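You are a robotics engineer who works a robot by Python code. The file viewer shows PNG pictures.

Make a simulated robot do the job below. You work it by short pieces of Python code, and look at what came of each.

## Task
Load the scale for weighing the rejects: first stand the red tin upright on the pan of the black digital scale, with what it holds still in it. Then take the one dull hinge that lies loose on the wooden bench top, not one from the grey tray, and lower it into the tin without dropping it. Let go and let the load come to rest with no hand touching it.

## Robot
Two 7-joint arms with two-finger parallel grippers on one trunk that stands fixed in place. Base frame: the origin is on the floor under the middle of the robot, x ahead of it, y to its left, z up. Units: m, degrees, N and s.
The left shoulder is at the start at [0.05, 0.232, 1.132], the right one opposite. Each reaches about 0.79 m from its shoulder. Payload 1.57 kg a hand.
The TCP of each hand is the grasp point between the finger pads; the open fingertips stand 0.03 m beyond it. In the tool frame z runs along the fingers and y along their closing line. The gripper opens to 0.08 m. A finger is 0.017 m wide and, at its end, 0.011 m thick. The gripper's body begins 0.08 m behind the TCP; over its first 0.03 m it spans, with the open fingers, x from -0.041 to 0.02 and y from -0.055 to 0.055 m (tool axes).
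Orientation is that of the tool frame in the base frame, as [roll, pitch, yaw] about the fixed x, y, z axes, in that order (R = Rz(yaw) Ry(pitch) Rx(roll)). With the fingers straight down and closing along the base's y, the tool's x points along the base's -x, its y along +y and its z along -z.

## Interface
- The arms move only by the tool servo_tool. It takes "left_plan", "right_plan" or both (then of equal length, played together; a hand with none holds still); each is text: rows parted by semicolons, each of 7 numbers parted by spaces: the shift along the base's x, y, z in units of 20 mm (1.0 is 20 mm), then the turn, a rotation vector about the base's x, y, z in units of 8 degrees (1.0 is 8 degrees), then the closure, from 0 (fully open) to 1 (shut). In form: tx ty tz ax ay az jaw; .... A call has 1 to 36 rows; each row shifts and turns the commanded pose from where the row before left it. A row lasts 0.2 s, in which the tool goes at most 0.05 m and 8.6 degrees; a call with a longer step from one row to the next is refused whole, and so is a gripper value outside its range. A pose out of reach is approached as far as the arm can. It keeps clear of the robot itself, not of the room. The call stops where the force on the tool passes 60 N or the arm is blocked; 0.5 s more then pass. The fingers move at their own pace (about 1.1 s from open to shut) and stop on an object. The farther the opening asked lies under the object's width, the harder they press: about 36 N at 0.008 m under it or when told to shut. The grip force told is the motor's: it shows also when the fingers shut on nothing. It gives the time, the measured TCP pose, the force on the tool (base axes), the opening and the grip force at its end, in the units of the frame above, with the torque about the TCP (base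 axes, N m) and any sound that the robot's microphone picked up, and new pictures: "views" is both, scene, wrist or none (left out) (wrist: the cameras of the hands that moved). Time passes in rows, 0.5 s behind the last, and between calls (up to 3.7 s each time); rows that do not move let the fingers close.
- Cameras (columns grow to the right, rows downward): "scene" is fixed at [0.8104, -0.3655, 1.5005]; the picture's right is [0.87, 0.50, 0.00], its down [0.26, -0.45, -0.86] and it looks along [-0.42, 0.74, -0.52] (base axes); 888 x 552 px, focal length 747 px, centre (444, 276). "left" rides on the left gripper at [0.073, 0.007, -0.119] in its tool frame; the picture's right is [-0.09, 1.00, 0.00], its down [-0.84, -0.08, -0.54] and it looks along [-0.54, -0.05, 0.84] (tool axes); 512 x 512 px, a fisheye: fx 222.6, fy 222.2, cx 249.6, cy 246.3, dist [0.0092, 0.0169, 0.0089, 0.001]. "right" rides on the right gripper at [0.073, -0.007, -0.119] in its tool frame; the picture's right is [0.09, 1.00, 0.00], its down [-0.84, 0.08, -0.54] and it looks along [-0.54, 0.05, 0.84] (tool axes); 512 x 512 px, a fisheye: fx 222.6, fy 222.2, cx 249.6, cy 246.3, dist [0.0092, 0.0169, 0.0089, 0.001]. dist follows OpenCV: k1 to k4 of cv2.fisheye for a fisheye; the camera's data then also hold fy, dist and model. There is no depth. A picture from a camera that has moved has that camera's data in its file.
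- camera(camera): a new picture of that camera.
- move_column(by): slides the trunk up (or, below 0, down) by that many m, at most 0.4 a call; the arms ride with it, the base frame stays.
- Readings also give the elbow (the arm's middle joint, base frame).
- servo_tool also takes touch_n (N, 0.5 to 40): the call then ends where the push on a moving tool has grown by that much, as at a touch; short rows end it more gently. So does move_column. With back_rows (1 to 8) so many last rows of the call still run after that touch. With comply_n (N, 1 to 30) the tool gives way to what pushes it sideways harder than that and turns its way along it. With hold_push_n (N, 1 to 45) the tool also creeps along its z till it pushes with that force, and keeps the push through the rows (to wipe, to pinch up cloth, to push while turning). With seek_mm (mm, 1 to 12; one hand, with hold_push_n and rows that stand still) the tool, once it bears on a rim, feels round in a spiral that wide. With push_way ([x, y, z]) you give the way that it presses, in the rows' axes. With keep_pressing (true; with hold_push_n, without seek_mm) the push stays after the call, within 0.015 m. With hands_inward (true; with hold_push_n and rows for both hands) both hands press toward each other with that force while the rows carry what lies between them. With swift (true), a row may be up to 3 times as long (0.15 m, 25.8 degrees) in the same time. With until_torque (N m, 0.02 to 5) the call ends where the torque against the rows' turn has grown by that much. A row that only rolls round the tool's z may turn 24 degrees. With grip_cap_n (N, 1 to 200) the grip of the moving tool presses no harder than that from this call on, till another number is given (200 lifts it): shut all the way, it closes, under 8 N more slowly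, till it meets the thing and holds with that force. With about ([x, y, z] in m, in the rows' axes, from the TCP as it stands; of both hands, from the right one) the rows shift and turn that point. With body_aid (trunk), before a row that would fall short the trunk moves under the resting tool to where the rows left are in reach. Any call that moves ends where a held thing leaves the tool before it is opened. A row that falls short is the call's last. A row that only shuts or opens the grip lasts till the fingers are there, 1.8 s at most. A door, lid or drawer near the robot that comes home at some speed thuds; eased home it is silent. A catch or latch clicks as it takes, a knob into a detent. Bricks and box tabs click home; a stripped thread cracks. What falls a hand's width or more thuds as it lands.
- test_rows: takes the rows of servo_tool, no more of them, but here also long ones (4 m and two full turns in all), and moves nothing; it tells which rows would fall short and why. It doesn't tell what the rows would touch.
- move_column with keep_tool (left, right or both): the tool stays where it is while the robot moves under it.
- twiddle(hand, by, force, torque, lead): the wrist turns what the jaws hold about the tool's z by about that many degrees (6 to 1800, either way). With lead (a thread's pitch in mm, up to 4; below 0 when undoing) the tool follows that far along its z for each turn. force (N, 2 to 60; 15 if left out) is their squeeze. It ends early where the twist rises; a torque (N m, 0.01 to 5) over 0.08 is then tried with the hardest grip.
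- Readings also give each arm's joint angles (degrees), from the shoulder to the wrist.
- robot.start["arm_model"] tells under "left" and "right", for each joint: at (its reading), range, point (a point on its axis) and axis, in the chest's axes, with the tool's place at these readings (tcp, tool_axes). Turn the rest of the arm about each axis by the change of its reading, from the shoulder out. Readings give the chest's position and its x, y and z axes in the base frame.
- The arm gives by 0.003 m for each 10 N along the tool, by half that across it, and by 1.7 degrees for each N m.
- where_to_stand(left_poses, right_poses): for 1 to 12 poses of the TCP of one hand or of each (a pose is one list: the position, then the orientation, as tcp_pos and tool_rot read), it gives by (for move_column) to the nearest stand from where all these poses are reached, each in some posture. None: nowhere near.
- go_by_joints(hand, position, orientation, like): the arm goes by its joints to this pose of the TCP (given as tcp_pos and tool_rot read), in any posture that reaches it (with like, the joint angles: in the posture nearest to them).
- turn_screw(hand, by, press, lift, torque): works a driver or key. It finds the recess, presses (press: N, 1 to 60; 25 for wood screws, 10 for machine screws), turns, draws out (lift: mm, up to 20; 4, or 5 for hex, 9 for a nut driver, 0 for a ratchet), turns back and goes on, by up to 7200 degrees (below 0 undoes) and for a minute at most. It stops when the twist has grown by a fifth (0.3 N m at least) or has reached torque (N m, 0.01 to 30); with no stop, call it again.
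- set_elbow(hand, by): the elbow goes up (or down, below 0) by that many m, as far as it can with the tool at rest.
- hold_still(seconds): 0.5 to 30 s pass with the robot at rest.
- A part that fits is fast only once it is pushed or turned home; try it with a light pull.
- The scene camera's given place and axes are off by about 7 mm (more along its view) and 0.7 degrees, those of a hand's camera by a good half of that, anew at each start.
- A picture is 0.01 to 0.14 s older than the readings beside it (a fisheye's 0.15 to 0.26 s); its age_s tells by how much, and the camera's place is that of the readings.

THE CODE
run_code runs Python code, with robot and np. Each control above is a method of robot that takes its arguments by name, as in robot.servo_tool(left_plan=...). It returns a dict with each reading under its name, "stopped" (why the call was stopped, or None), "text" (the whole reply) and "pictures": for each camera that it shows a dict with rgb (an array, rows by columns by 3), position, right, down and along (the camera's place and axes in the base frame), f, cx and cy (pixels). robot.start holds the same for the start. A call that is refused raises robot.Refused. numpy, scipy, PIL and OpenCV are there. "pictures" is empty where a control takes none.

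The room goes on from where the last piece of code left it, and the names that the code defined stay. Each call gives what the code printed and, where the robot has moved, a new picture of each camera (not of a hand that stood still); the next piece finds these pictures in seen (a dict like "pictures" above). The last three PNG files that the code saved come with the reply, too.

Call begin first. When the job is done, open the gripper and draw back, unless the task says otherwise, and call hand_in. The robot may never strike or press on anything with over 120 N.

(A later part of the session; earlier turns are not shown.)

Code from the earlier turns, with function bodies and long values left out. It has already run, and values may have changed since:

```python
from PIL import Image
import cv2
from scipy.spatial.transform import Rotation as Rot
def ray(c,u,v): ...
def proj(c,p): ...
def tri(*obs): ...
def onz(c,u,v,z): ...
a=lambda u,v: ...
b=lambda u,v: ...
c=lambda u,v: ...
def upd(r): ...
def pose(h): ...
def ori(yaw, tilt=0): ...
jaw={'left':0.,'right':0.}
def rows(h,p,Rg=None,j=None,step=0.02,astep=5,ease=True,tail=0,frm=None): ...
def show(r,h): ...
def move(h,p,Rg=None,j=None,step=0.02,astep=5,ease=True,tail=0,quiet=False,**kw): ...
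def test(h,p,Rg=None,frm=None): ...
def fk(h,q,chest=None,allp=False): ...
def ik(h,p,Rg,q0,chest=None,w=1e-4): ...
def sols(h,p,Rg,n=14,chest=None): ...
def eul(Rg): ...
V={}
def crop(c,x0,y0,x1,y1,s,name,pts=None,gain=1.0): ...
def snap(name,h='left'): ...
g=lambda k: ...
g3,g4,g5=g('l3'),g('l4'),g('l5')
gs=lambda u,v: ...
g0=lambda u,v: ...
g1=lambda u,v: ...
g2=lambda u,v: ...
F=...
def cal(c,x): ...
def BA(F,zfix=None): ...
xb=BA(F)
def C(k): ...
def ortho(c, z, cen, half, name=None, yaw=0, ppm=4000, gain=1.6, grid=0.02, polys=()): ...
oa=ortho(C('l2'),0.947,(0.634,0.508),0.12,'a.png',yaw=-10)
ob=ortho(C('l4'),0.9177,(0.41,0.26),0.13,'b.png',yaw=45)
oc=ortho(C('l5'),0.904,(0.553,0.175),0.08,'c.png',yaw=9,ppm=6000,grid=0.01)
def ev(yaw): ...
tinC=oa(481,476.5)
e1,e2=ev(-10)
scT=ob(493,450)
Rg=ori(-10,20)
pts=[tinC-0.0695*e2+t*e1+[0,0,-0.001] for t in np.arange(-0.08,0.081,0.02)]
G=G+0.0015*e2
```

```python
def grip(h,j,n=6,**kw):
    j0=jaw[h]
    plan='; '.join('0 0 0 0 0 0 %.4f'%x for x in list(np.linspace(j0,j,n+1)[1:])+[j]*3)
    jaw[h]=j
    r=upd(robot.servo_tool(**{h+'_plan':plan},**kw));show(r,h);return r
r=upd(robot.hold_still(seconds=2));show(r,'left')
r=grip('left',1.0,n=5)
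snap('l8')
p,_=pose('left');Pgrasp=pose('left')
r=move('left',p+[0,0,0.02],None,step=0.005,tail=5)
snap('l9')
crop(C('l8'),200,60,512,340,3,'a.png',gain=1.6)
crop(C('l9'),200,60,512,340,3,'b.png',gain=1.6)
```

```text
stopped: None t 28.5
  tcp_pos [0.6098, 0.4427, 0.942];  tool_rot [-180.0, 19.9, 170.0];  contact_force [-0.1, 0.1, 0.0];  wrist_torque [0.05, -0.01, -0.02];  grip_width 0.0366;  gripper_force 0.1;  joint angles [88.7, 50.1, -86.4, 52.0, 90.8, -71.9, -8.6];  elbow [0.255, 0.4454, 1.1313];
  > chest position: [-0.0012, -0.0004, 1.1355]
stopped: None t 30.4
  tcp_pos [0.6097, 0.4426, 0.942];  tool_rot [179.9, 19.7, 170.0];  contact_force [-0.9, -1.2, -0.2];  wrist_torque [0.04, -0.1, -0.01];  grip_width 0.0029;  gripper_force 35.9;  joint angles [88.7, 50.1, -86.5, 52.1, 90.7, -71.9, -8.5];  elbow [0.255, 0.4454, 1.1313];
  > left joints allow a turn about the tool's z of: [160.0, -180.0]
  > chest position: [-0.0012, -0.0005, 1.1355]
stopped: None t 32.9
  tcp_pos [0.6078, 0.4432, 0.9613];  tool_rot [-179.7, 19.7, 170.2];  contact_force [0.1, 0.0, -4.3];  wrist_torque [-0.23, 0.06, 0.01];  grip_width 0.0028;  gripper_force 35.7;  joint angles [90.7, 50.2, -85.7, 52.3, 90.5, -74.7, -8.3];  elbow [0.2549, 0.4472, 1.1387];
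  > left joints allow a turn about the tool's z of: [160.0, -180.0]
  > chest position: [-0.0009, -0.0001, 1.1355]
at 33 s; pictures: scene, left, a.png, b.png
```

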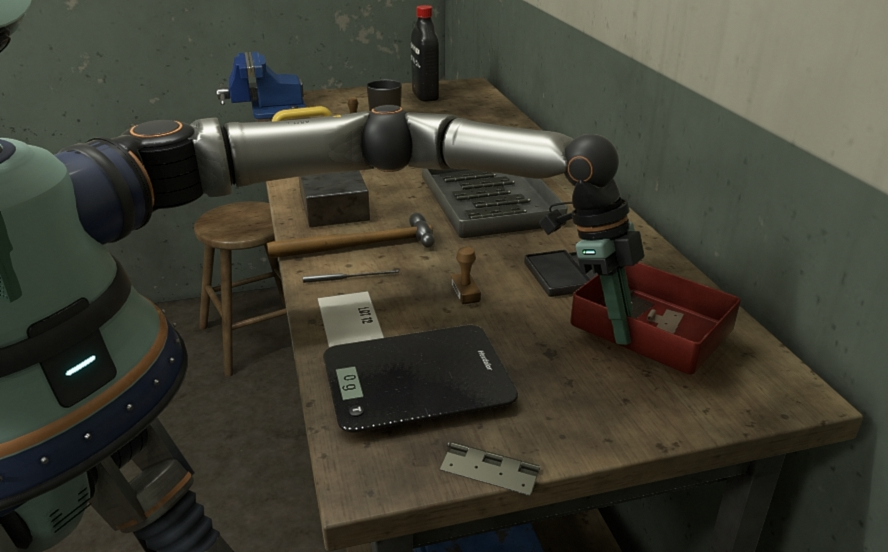

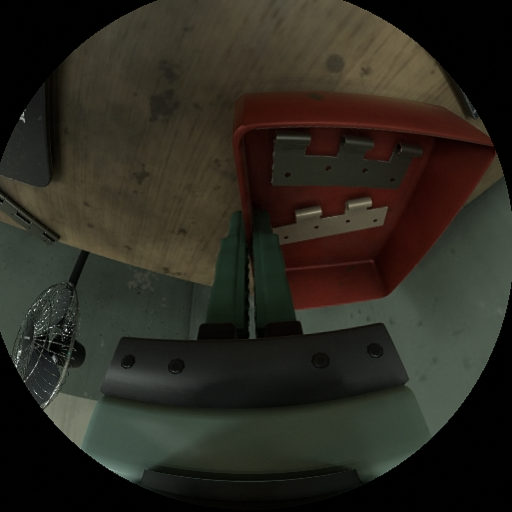

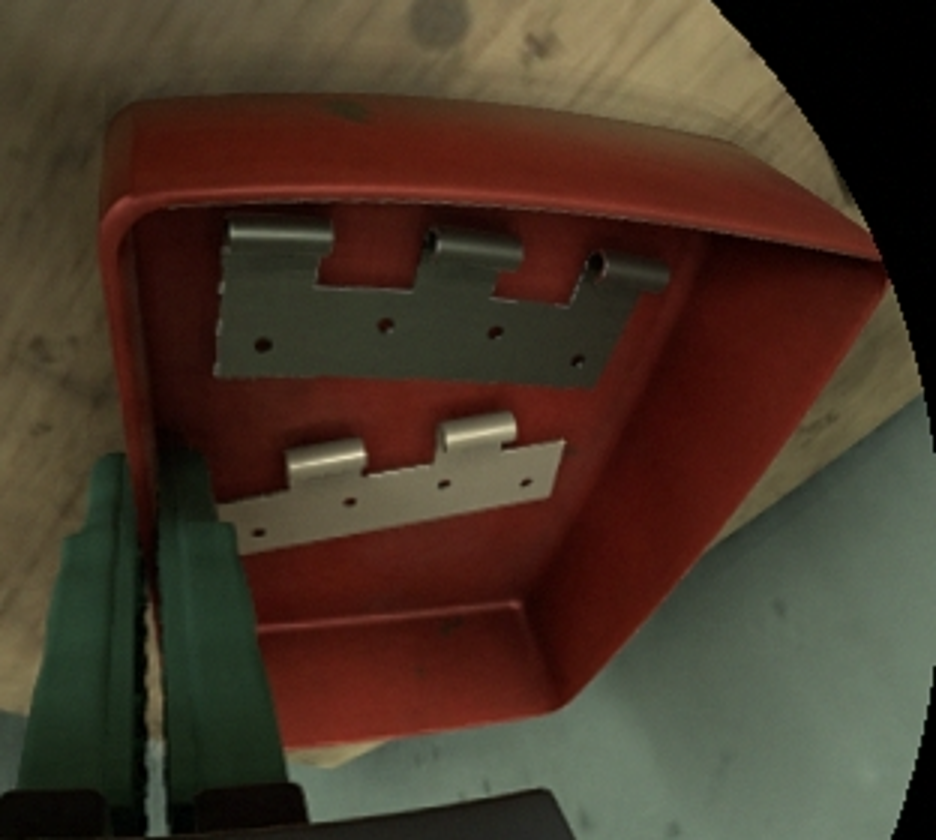

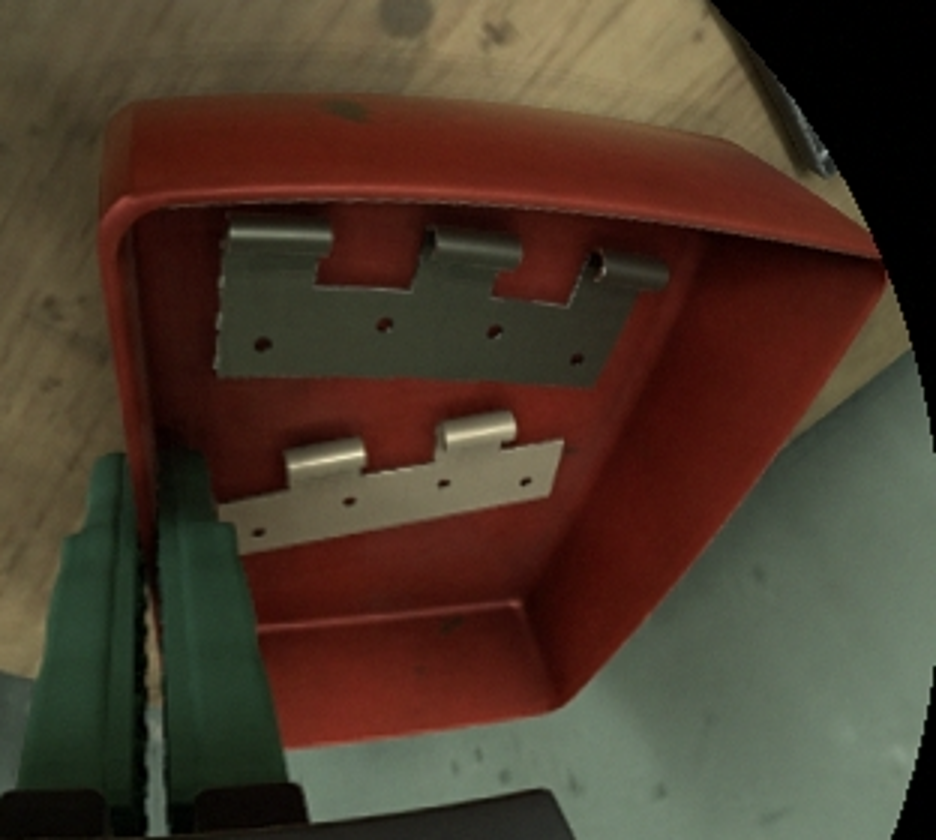

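```python
o8=ortho(C('l8'),0.947,tinC[:2],0.12,'b.png',yaw=-10)
tc=tinC+0.001*e2
off=Rot.from_euler('z',55,degrees=True).apply(Pgrasp[0]-tc)
Gs=scT+off;Gs[2]=1.005;print(Gs)
Rs=ori(45,20)
r=move('left',[0.609,0.4428,1.005],Rg,step=0.01,quiet=True)
test('left',Gs,Rs)
r=move('left',Gs,Rs,step=0.013,astep=2.5,tail=0)
snap('l10')
crop(C('l10'),0,0,512,340,3,'a.png',gain=1.6)
```

```text
[0.4571 0.2186 1.005 ]
every row is in reach
stopped: None t 41.8
  tcp_pos [0.4568, 0.218, 1.0063];  tool_rot [179.9, 20.2, -135.4];  contact_force [0.4, 0.1, -4.7];  wrist_torque [-0.2, -0.17, 0.0];  grip_width 0.0028;  gripper_force 35.8;  joint angles [100.4, 43.2, -89.6, 109.3, 80.5, -101.6, 108.4];  elbow [0.2728, 0.4194, 1.1748];
  > left joints allow a turn about the tool's z of: [280.0, -60.0]
  > chest position: [-0.001, -0.0002, 1.135]
at 42 s; pictures: scene, left, b.png, a.png
```

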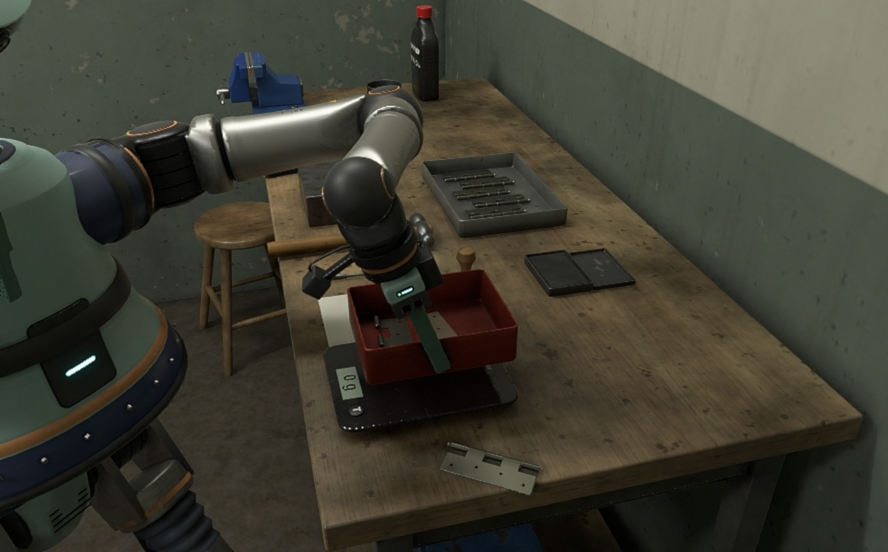

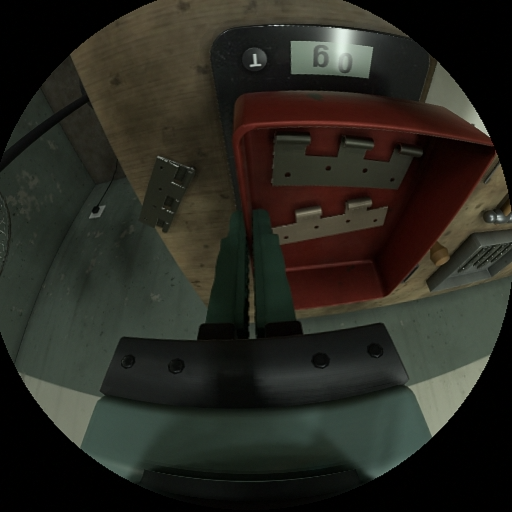

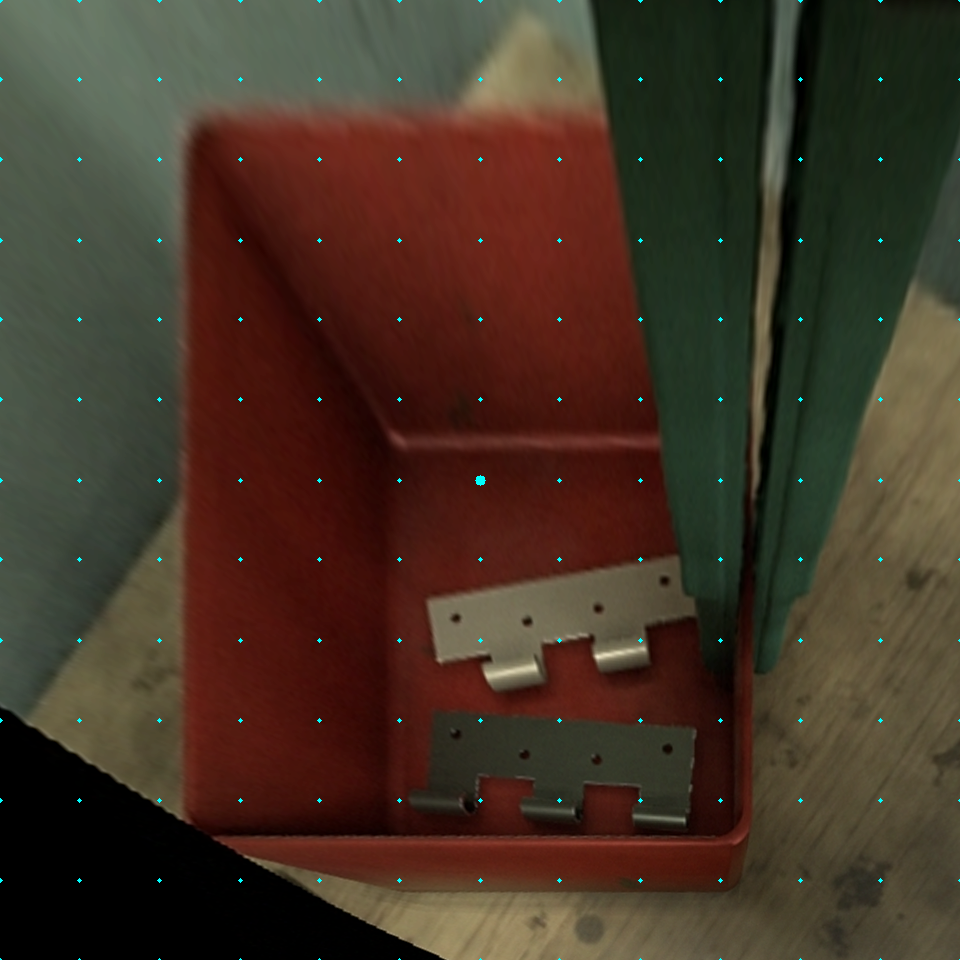

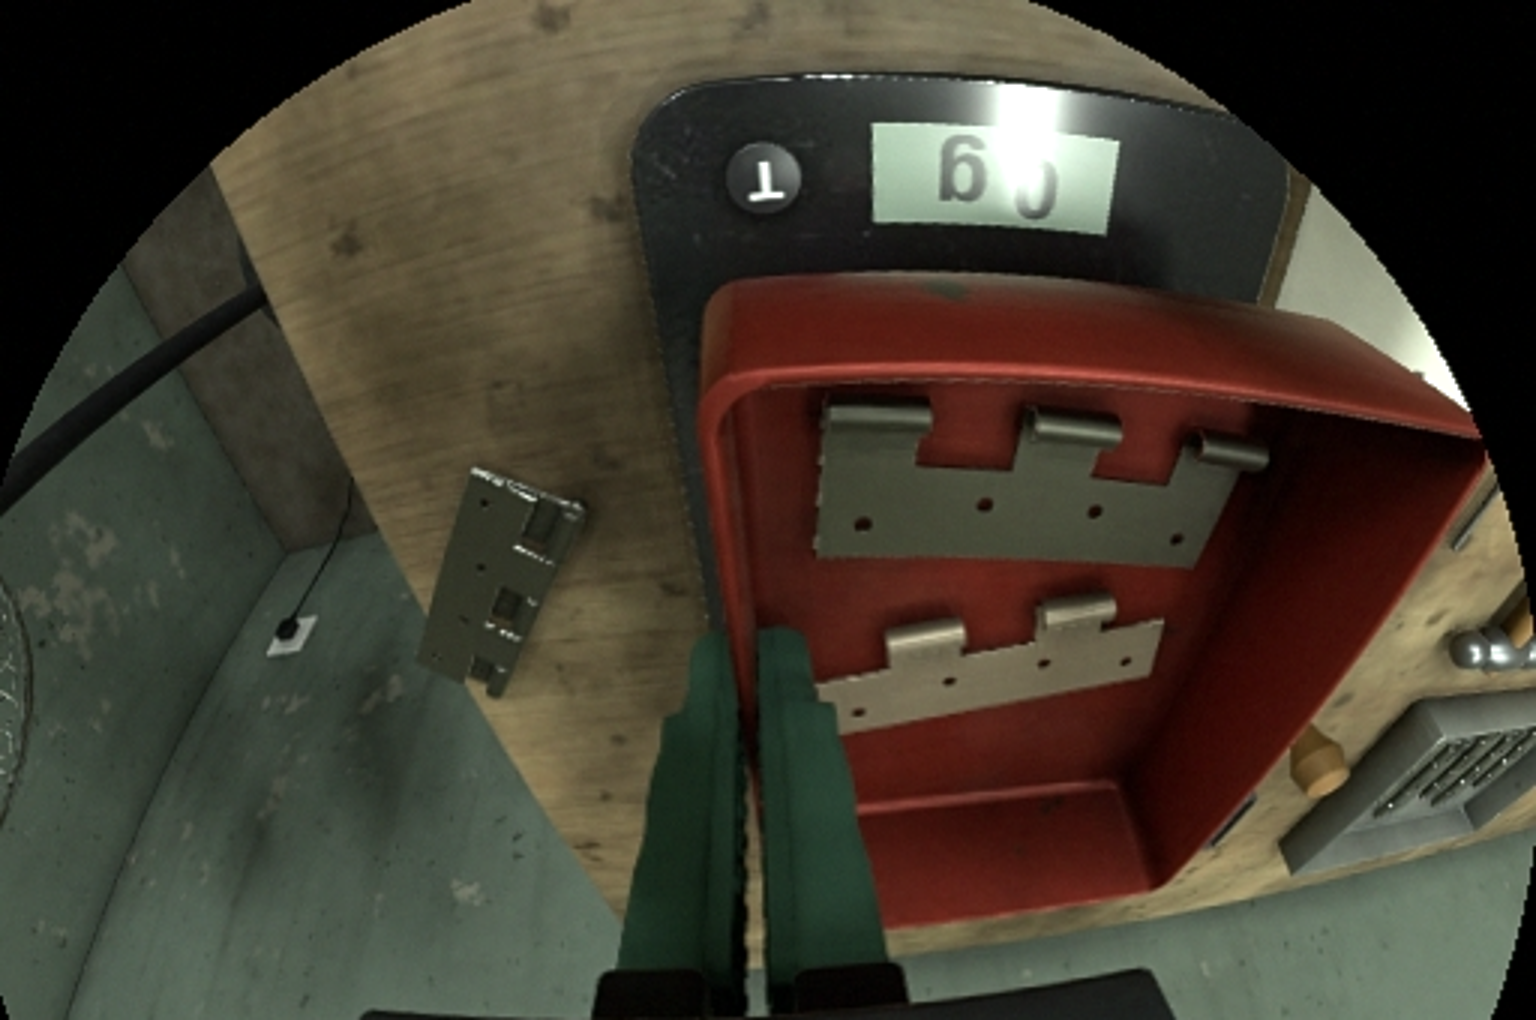

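```python
Gs2=Gs.copy();Gs2[2]=0.968
r=move('left',Gs2,Rs,step=0.006,tail=2)
snap('l11');snap('s2','scene') if False else None
V['s2']=robot.camera(camera='scene')['pictures']['scene']
ortho(C('l11'),0.9177,(0.41,0.26),0.13,'a.png',yaw=45)
crop(V['s2'],300,260,560,460,5,'b.png',gain=1.6)
```

```text
stopped: None t 44.3
  tcp_pos [0.458, 0.2198, 0.9671];  tool_rot [179.9, 20.0, -135.0];  contact_force [0.0, 1.1, -4.4];  wrist_torque [-0.24, -0.16, -0.03];  grip_width 0.0028;  gripper_force 36.1;  joint angles [96.1, 43.9, -91.5, 110.5, 76.3, -98.2, 110.0];  elbow [0.2731, 0.4218, 1.1626];
  > left joints allow a turn about the tool's z of: [280.0, -60.0]
  > chest position: [-0.001, -0.0002, 1.135]
at 44 s; pictures: scene, left, a.png, b.png
```

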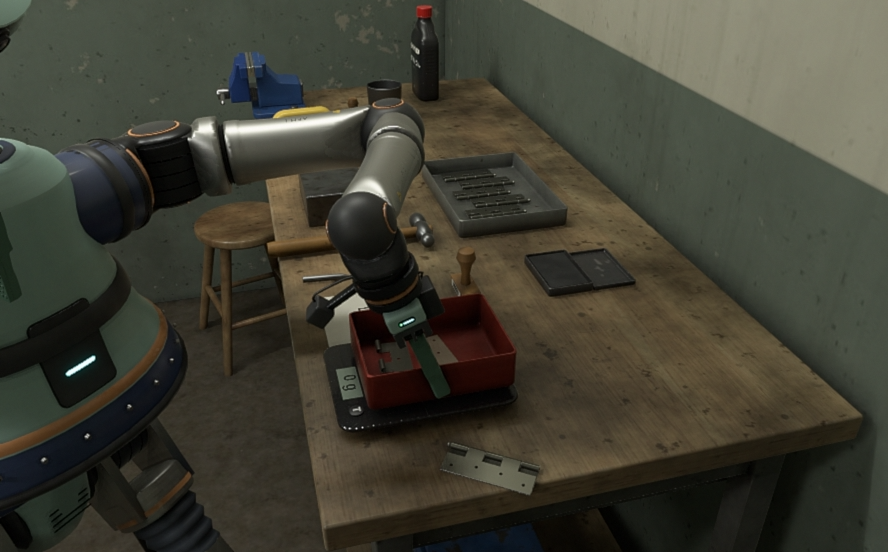

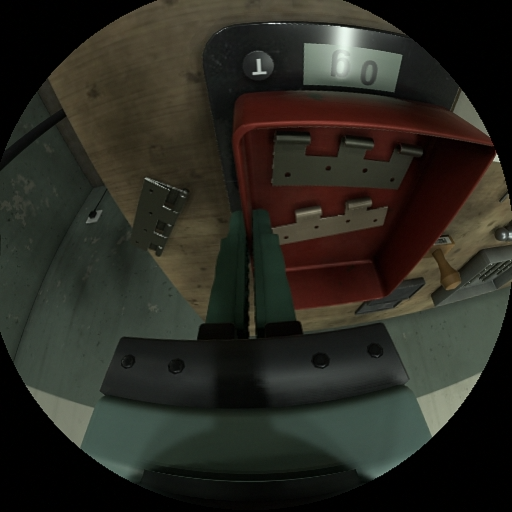

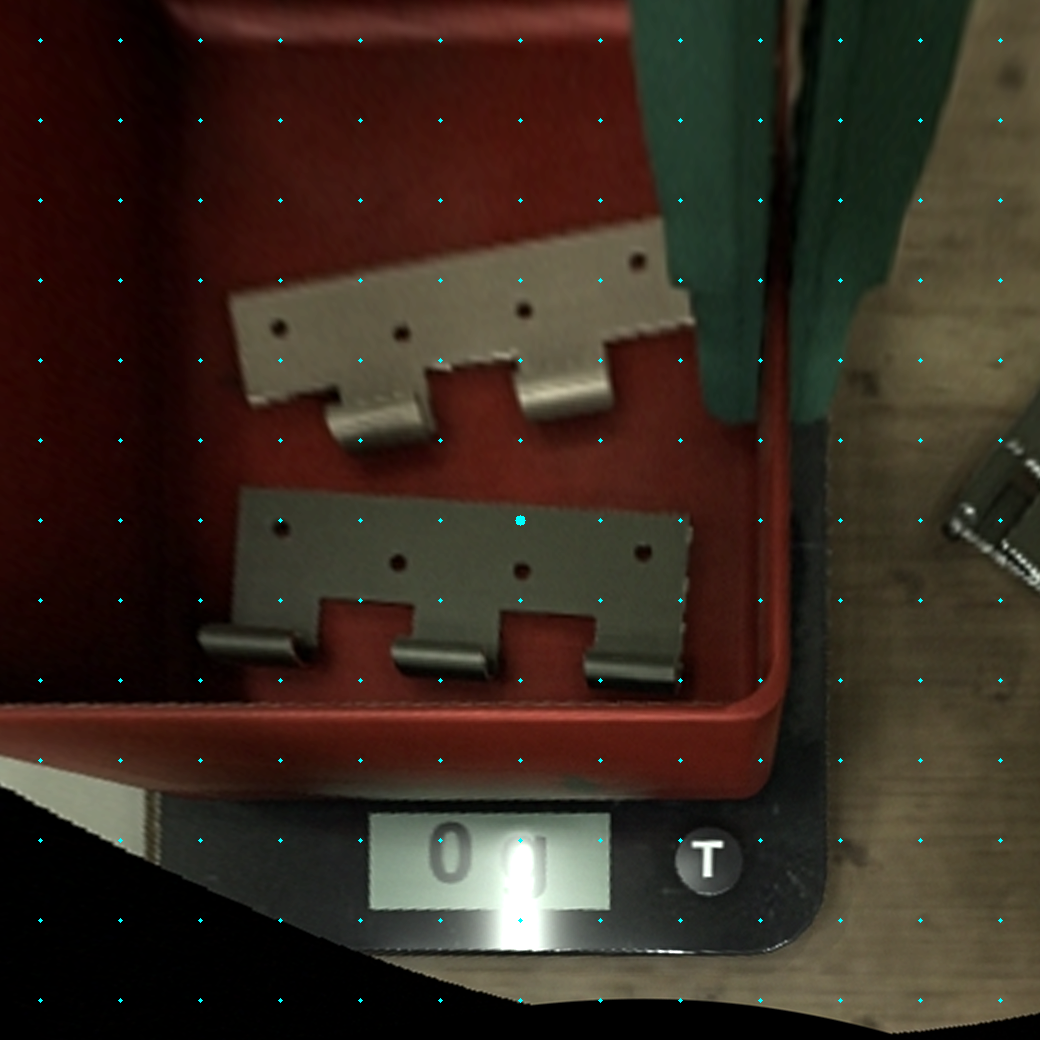

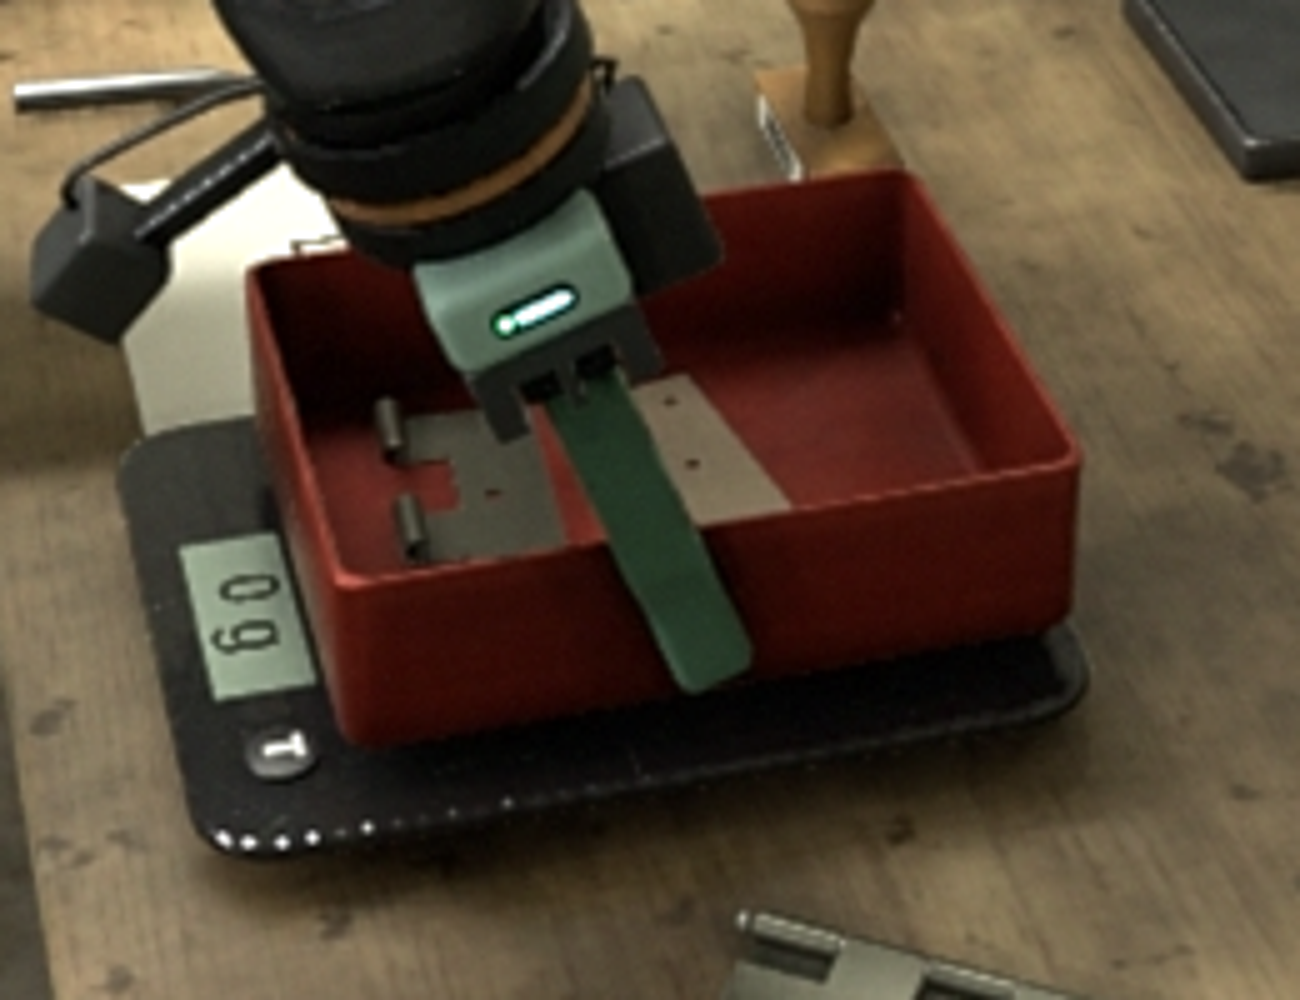

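```python
e1s,e2s=ev(45)
p,_=pose('left');tg=p-0.0007*e1s;tg[2]=0.956
r=move('left',tg,None,step=0.001,ease=False,touch_n=3)
r=upd(robot.hold_still(seconds=1));show(r,'left')
V['s3']=robot.camera(camera='scene')['pictures']['scene']
crop(V['s3'],300,260,560,460,5,'b.png',gain=1.6)
```

```text
stopped: stopped in row 12 (left hand): the force on the tool changed by as much as was asked; the commanded pose now lies on the row's line, as far along as the tool got t 47.1
  tcp_pos [0.4578, 0.2184, 0.9591];  tool_rot [179.9, 19.8, -135.0];  contact_force [-0.6, -0.5, -2.4];  wrist_torque [-0.18, -0.01, 0.03];  grip_width 0.0028;  gripper_force 36.4;  joint angles [95.1, 43.6, -91.8, 110.4, 75.5, -97.6, 110.4];  elbow [0.2784, 0.4221, 1.1557];
  > left joints allow a turn about the tool's z of: [280.0, -60.0]
  > chest position: [-0.0011, -0.0003, 1.135]
  > stopped in row 12 (left hand): the force on the tool changed by as much as was asked; the commanded pose now lies on the row's line, as far along as the tool got
stopped: None t 48.1
  tcp_pos [0.4571, 0.2183, 0.959];  tool_rot [179.9, 19.8, -135.0];  contact_force [-1.1, -0.6, -3.1];  wrist_torque [-0.16, -0.02, 0.03];  grip_width 0.0028;  gripper_force 36.1;  joint angles [95.1, 43.8, -91.8, 110.5, 75.4, -97.6, 110.4];  elbow [0.2784, 0.4221, 1.1557];
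  > chest position: [-0.001, -0.0003, 1.135]
at 48 s; pictures: scene, left, b.png
```

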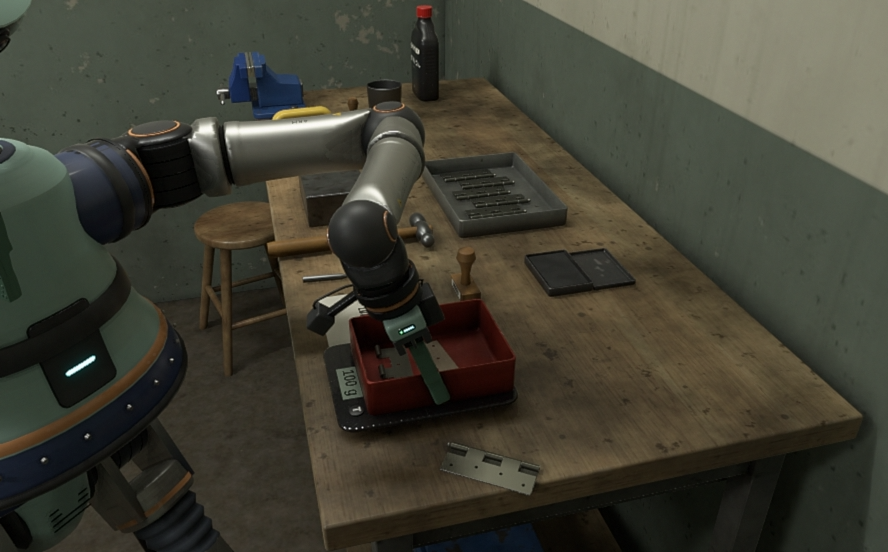

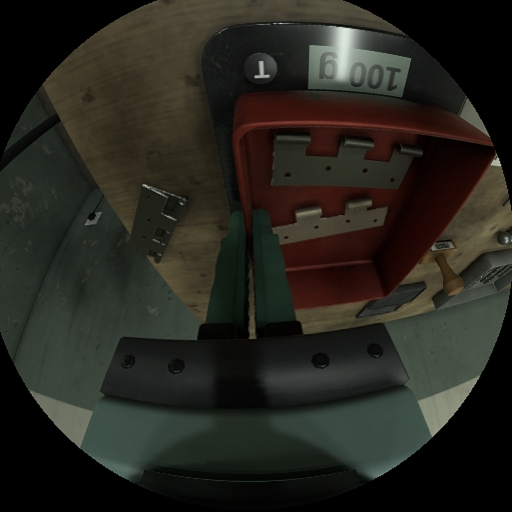

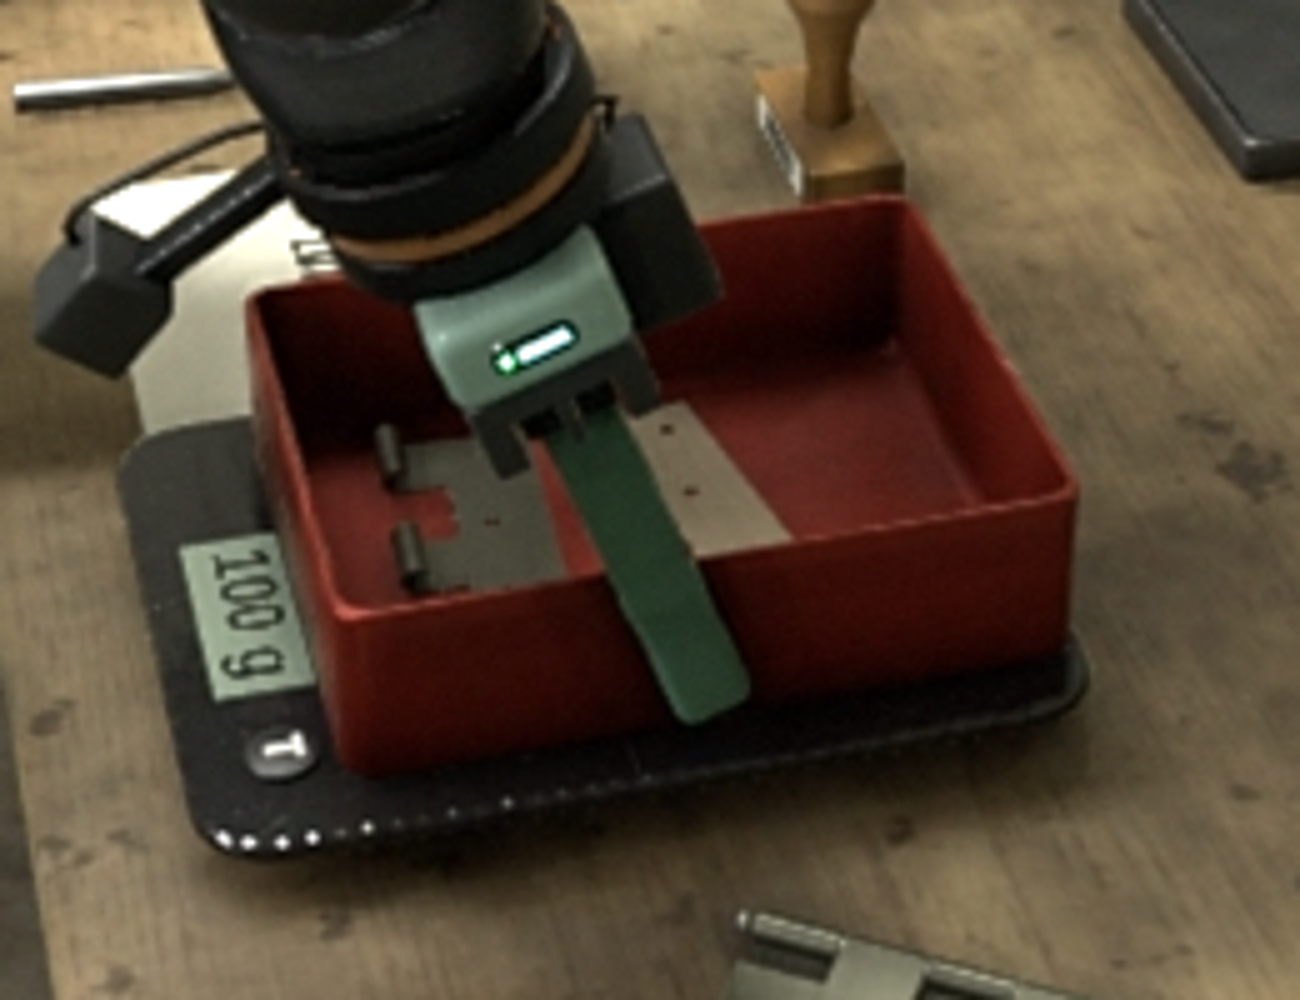

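```python
def rel(h,d,n=3,tail=4,rv=(0,0,0),**kw):
    row=' '.join('%.5f'%v for v in list(np.array(d)/0.02/n)+list(np.array(rv)/8/n)+[jaw[h]])
    plan='; '.join([row]*n+['0 0 0 0 0 0 %.4f'%jaw[h]]*tail)
    r=upd(robot.servo_tool(**{h+'_plan':plan},**kw));show(r,h);return r
r=rel('left',[0,0,-0.0012])
```

```text
stopped: None t 49.6
  tcp_pos [0.4557, 0.2183, 0.9603];  tool_rot [179.9, 19.8, -135.0];  contact_force [0.2, -1.2, -0.4];  wrist_torque [-0.15, -0.12, 0.05];  grip_width 0.0028;  gripper_force 36.2;  joint angles [95.0, 43.9, -91.8, 110.7, 75.4, -97.6, 110.5];  elbow [0.2763, 0.4216, 1.1559];
  > left joints allow a turn about the tool's z of: [280.0, -60.0]
  > chest position: [-0.0011, -0.0004, 1.135]
at 50 s; pictures: scene
```

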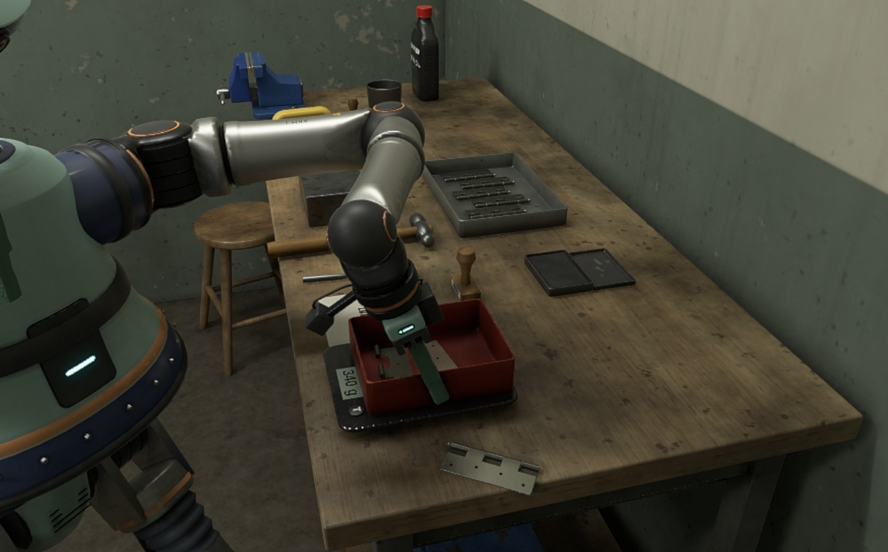

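```python
r=grip('left',0.68,n=6)
p,_=pose('left')
r=move('left',p+[0,0,0.075],None,step=0.01,tail=1)
snap('l12')
V['s4']=robot.camera(camera='scene')['pictures']['scene']
crop(V['s4'],300,260,560,460,5,'b.png',gain=1.6)
ortho(C('l12'),0.9177,(0.41,0.26),0.13,'a.png',yaw=45)
```

```text
stopped: None t 52.0
  tcp_pos [0.4552, 0.2181, 0.9577];  tool_rot [179.8, 19.7, -135.0];  contact_force [0.6, -0.1, 0.0];  wrist_torque [-0.02, 0.01, -0.02];  grip_width 0.0253;  gripper_force 0.1;  joint angles [94.8, 44.0, -91.8, 110.7, 75.3, -97.5, 110.5];  elbow [0.2751, 0.42, 1.151];
  > left joints allow a turn about the tool's z of: [280.0, -60.0]
  > chest position: [-0.0012, -0.0004, 1.135]
stopped: None t 54.7
  tcp_pos [0.4578, 0.2205, 1.0332];  tool_rot [179.9, 19.8, -135.0];  contact_force [-1.3, 0.0, -0.3];  wrist_torque [0.02, 0.02, 0.01];  grip_width 0.0253;  gripper_force 0.0;  joint angles [105.0, 42.8, -89.9, 107.5, 84.6, -103.0, 107.2];  elbow [0.2725, 0.418, 1.1972];
  > left joints allow a turn about the tool's z of: [280.0, -60.0]
  > chest position: [-0.0012, -0.0004, 1.1357]
at 55 s; pictures: scene, left, b.png, a.png
```

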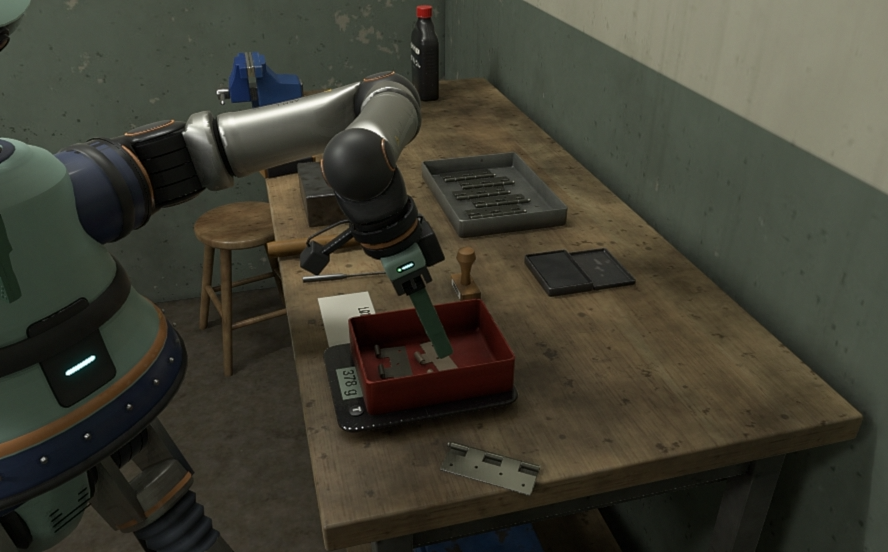

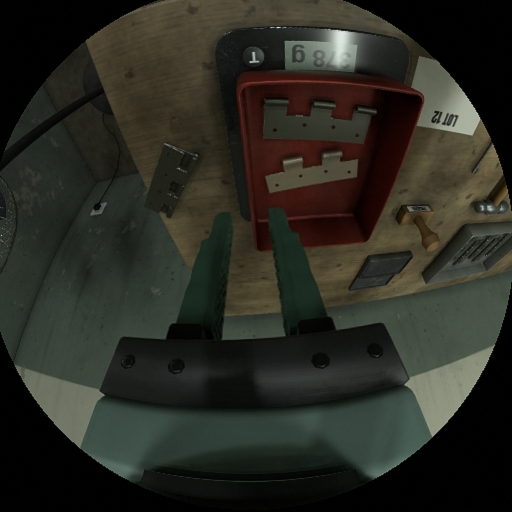

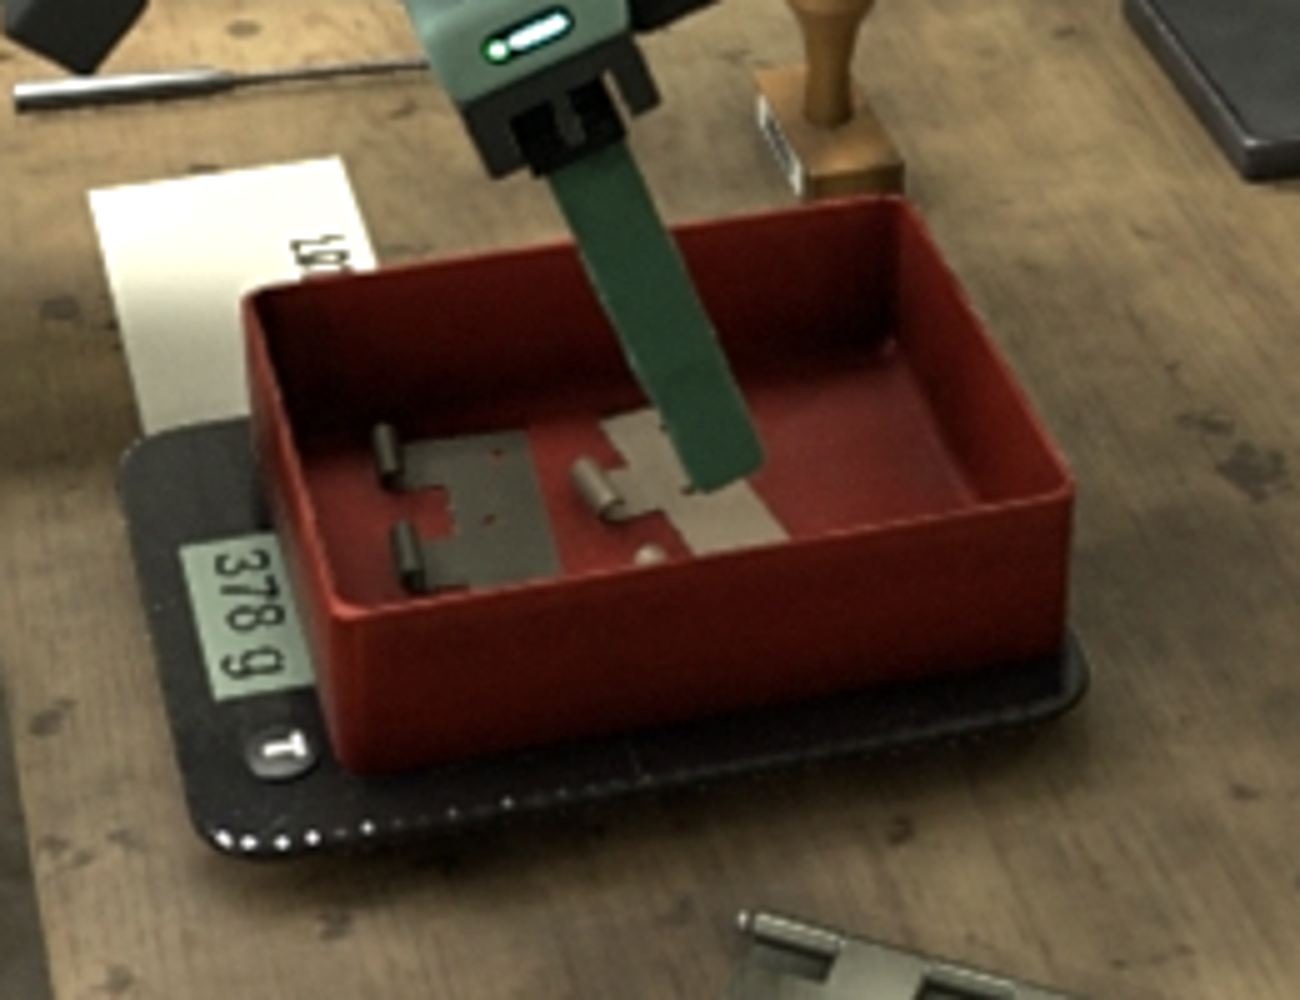

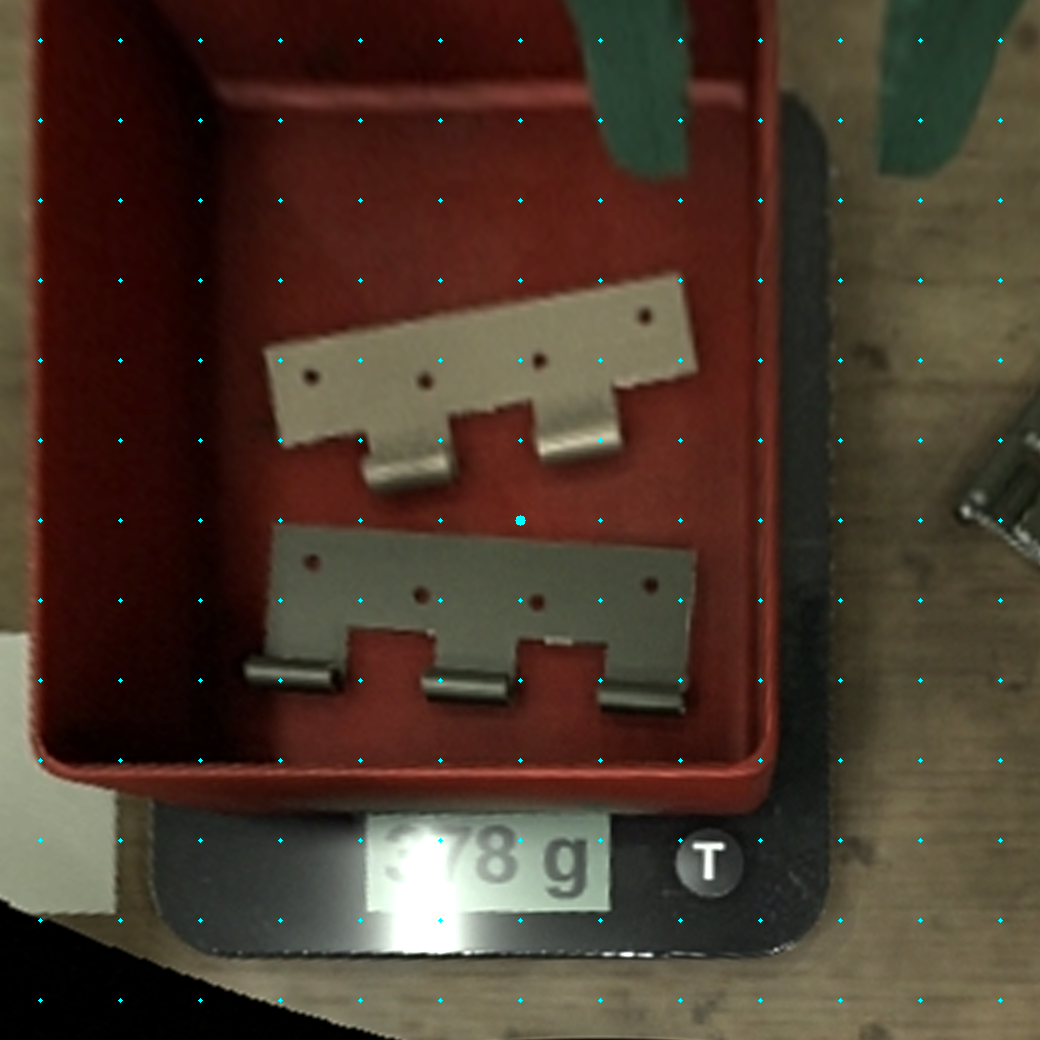

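```python
H=oc(475,478);print(H)
Rh=ori(8.7,0)
r=move('left',[H[0],H[1],1.03],Rh,j=0.25,step=0.02,quiet=True)
r=move('left',[H[0],H[1],0.965],Rh,step=0.012,tail=2)
snap('l13')
o13=ortho(C('l13'),0.903,H[:2],0.08,'a.png',yaw=8.7,ppm=6000,grid=0.01,gain=2)
f13=crop(C('l13'),170,110,330,290,6,'b.png',gain=2)
V['s5']=robot.camera(camera='scene')['pictures']['scene']
crop(V['s5'],420,400,560,510,8,'c.png',gain=1.6)
```

```text
[0.5532 0.1759 0.904 ]
stopped: None t 59.8
  tcp_pos [0.5541, 0.1773, 0.9638];  tool_rot [179.8, 0.3, -171.4];  contact_force [0.4, -0.4, -0.2];  wrist_torque [-0.02, -0.02, 0.0];  grip_width 0.0601;  gripper_force 0.1;  joint angles [94.0, 26.2, -88.6, 66.1, 91.7, -94.2, 48.5];  elbow [0.3216, 0.3423, 1.1514];
  > left joints allow a turn about the tool's z of: [220.0, -120.0]
  > chest position: [0.0009, 0.0003, 1.1305]
at 60 s; pictures: scene, left, a.png, b.png, c.png
```

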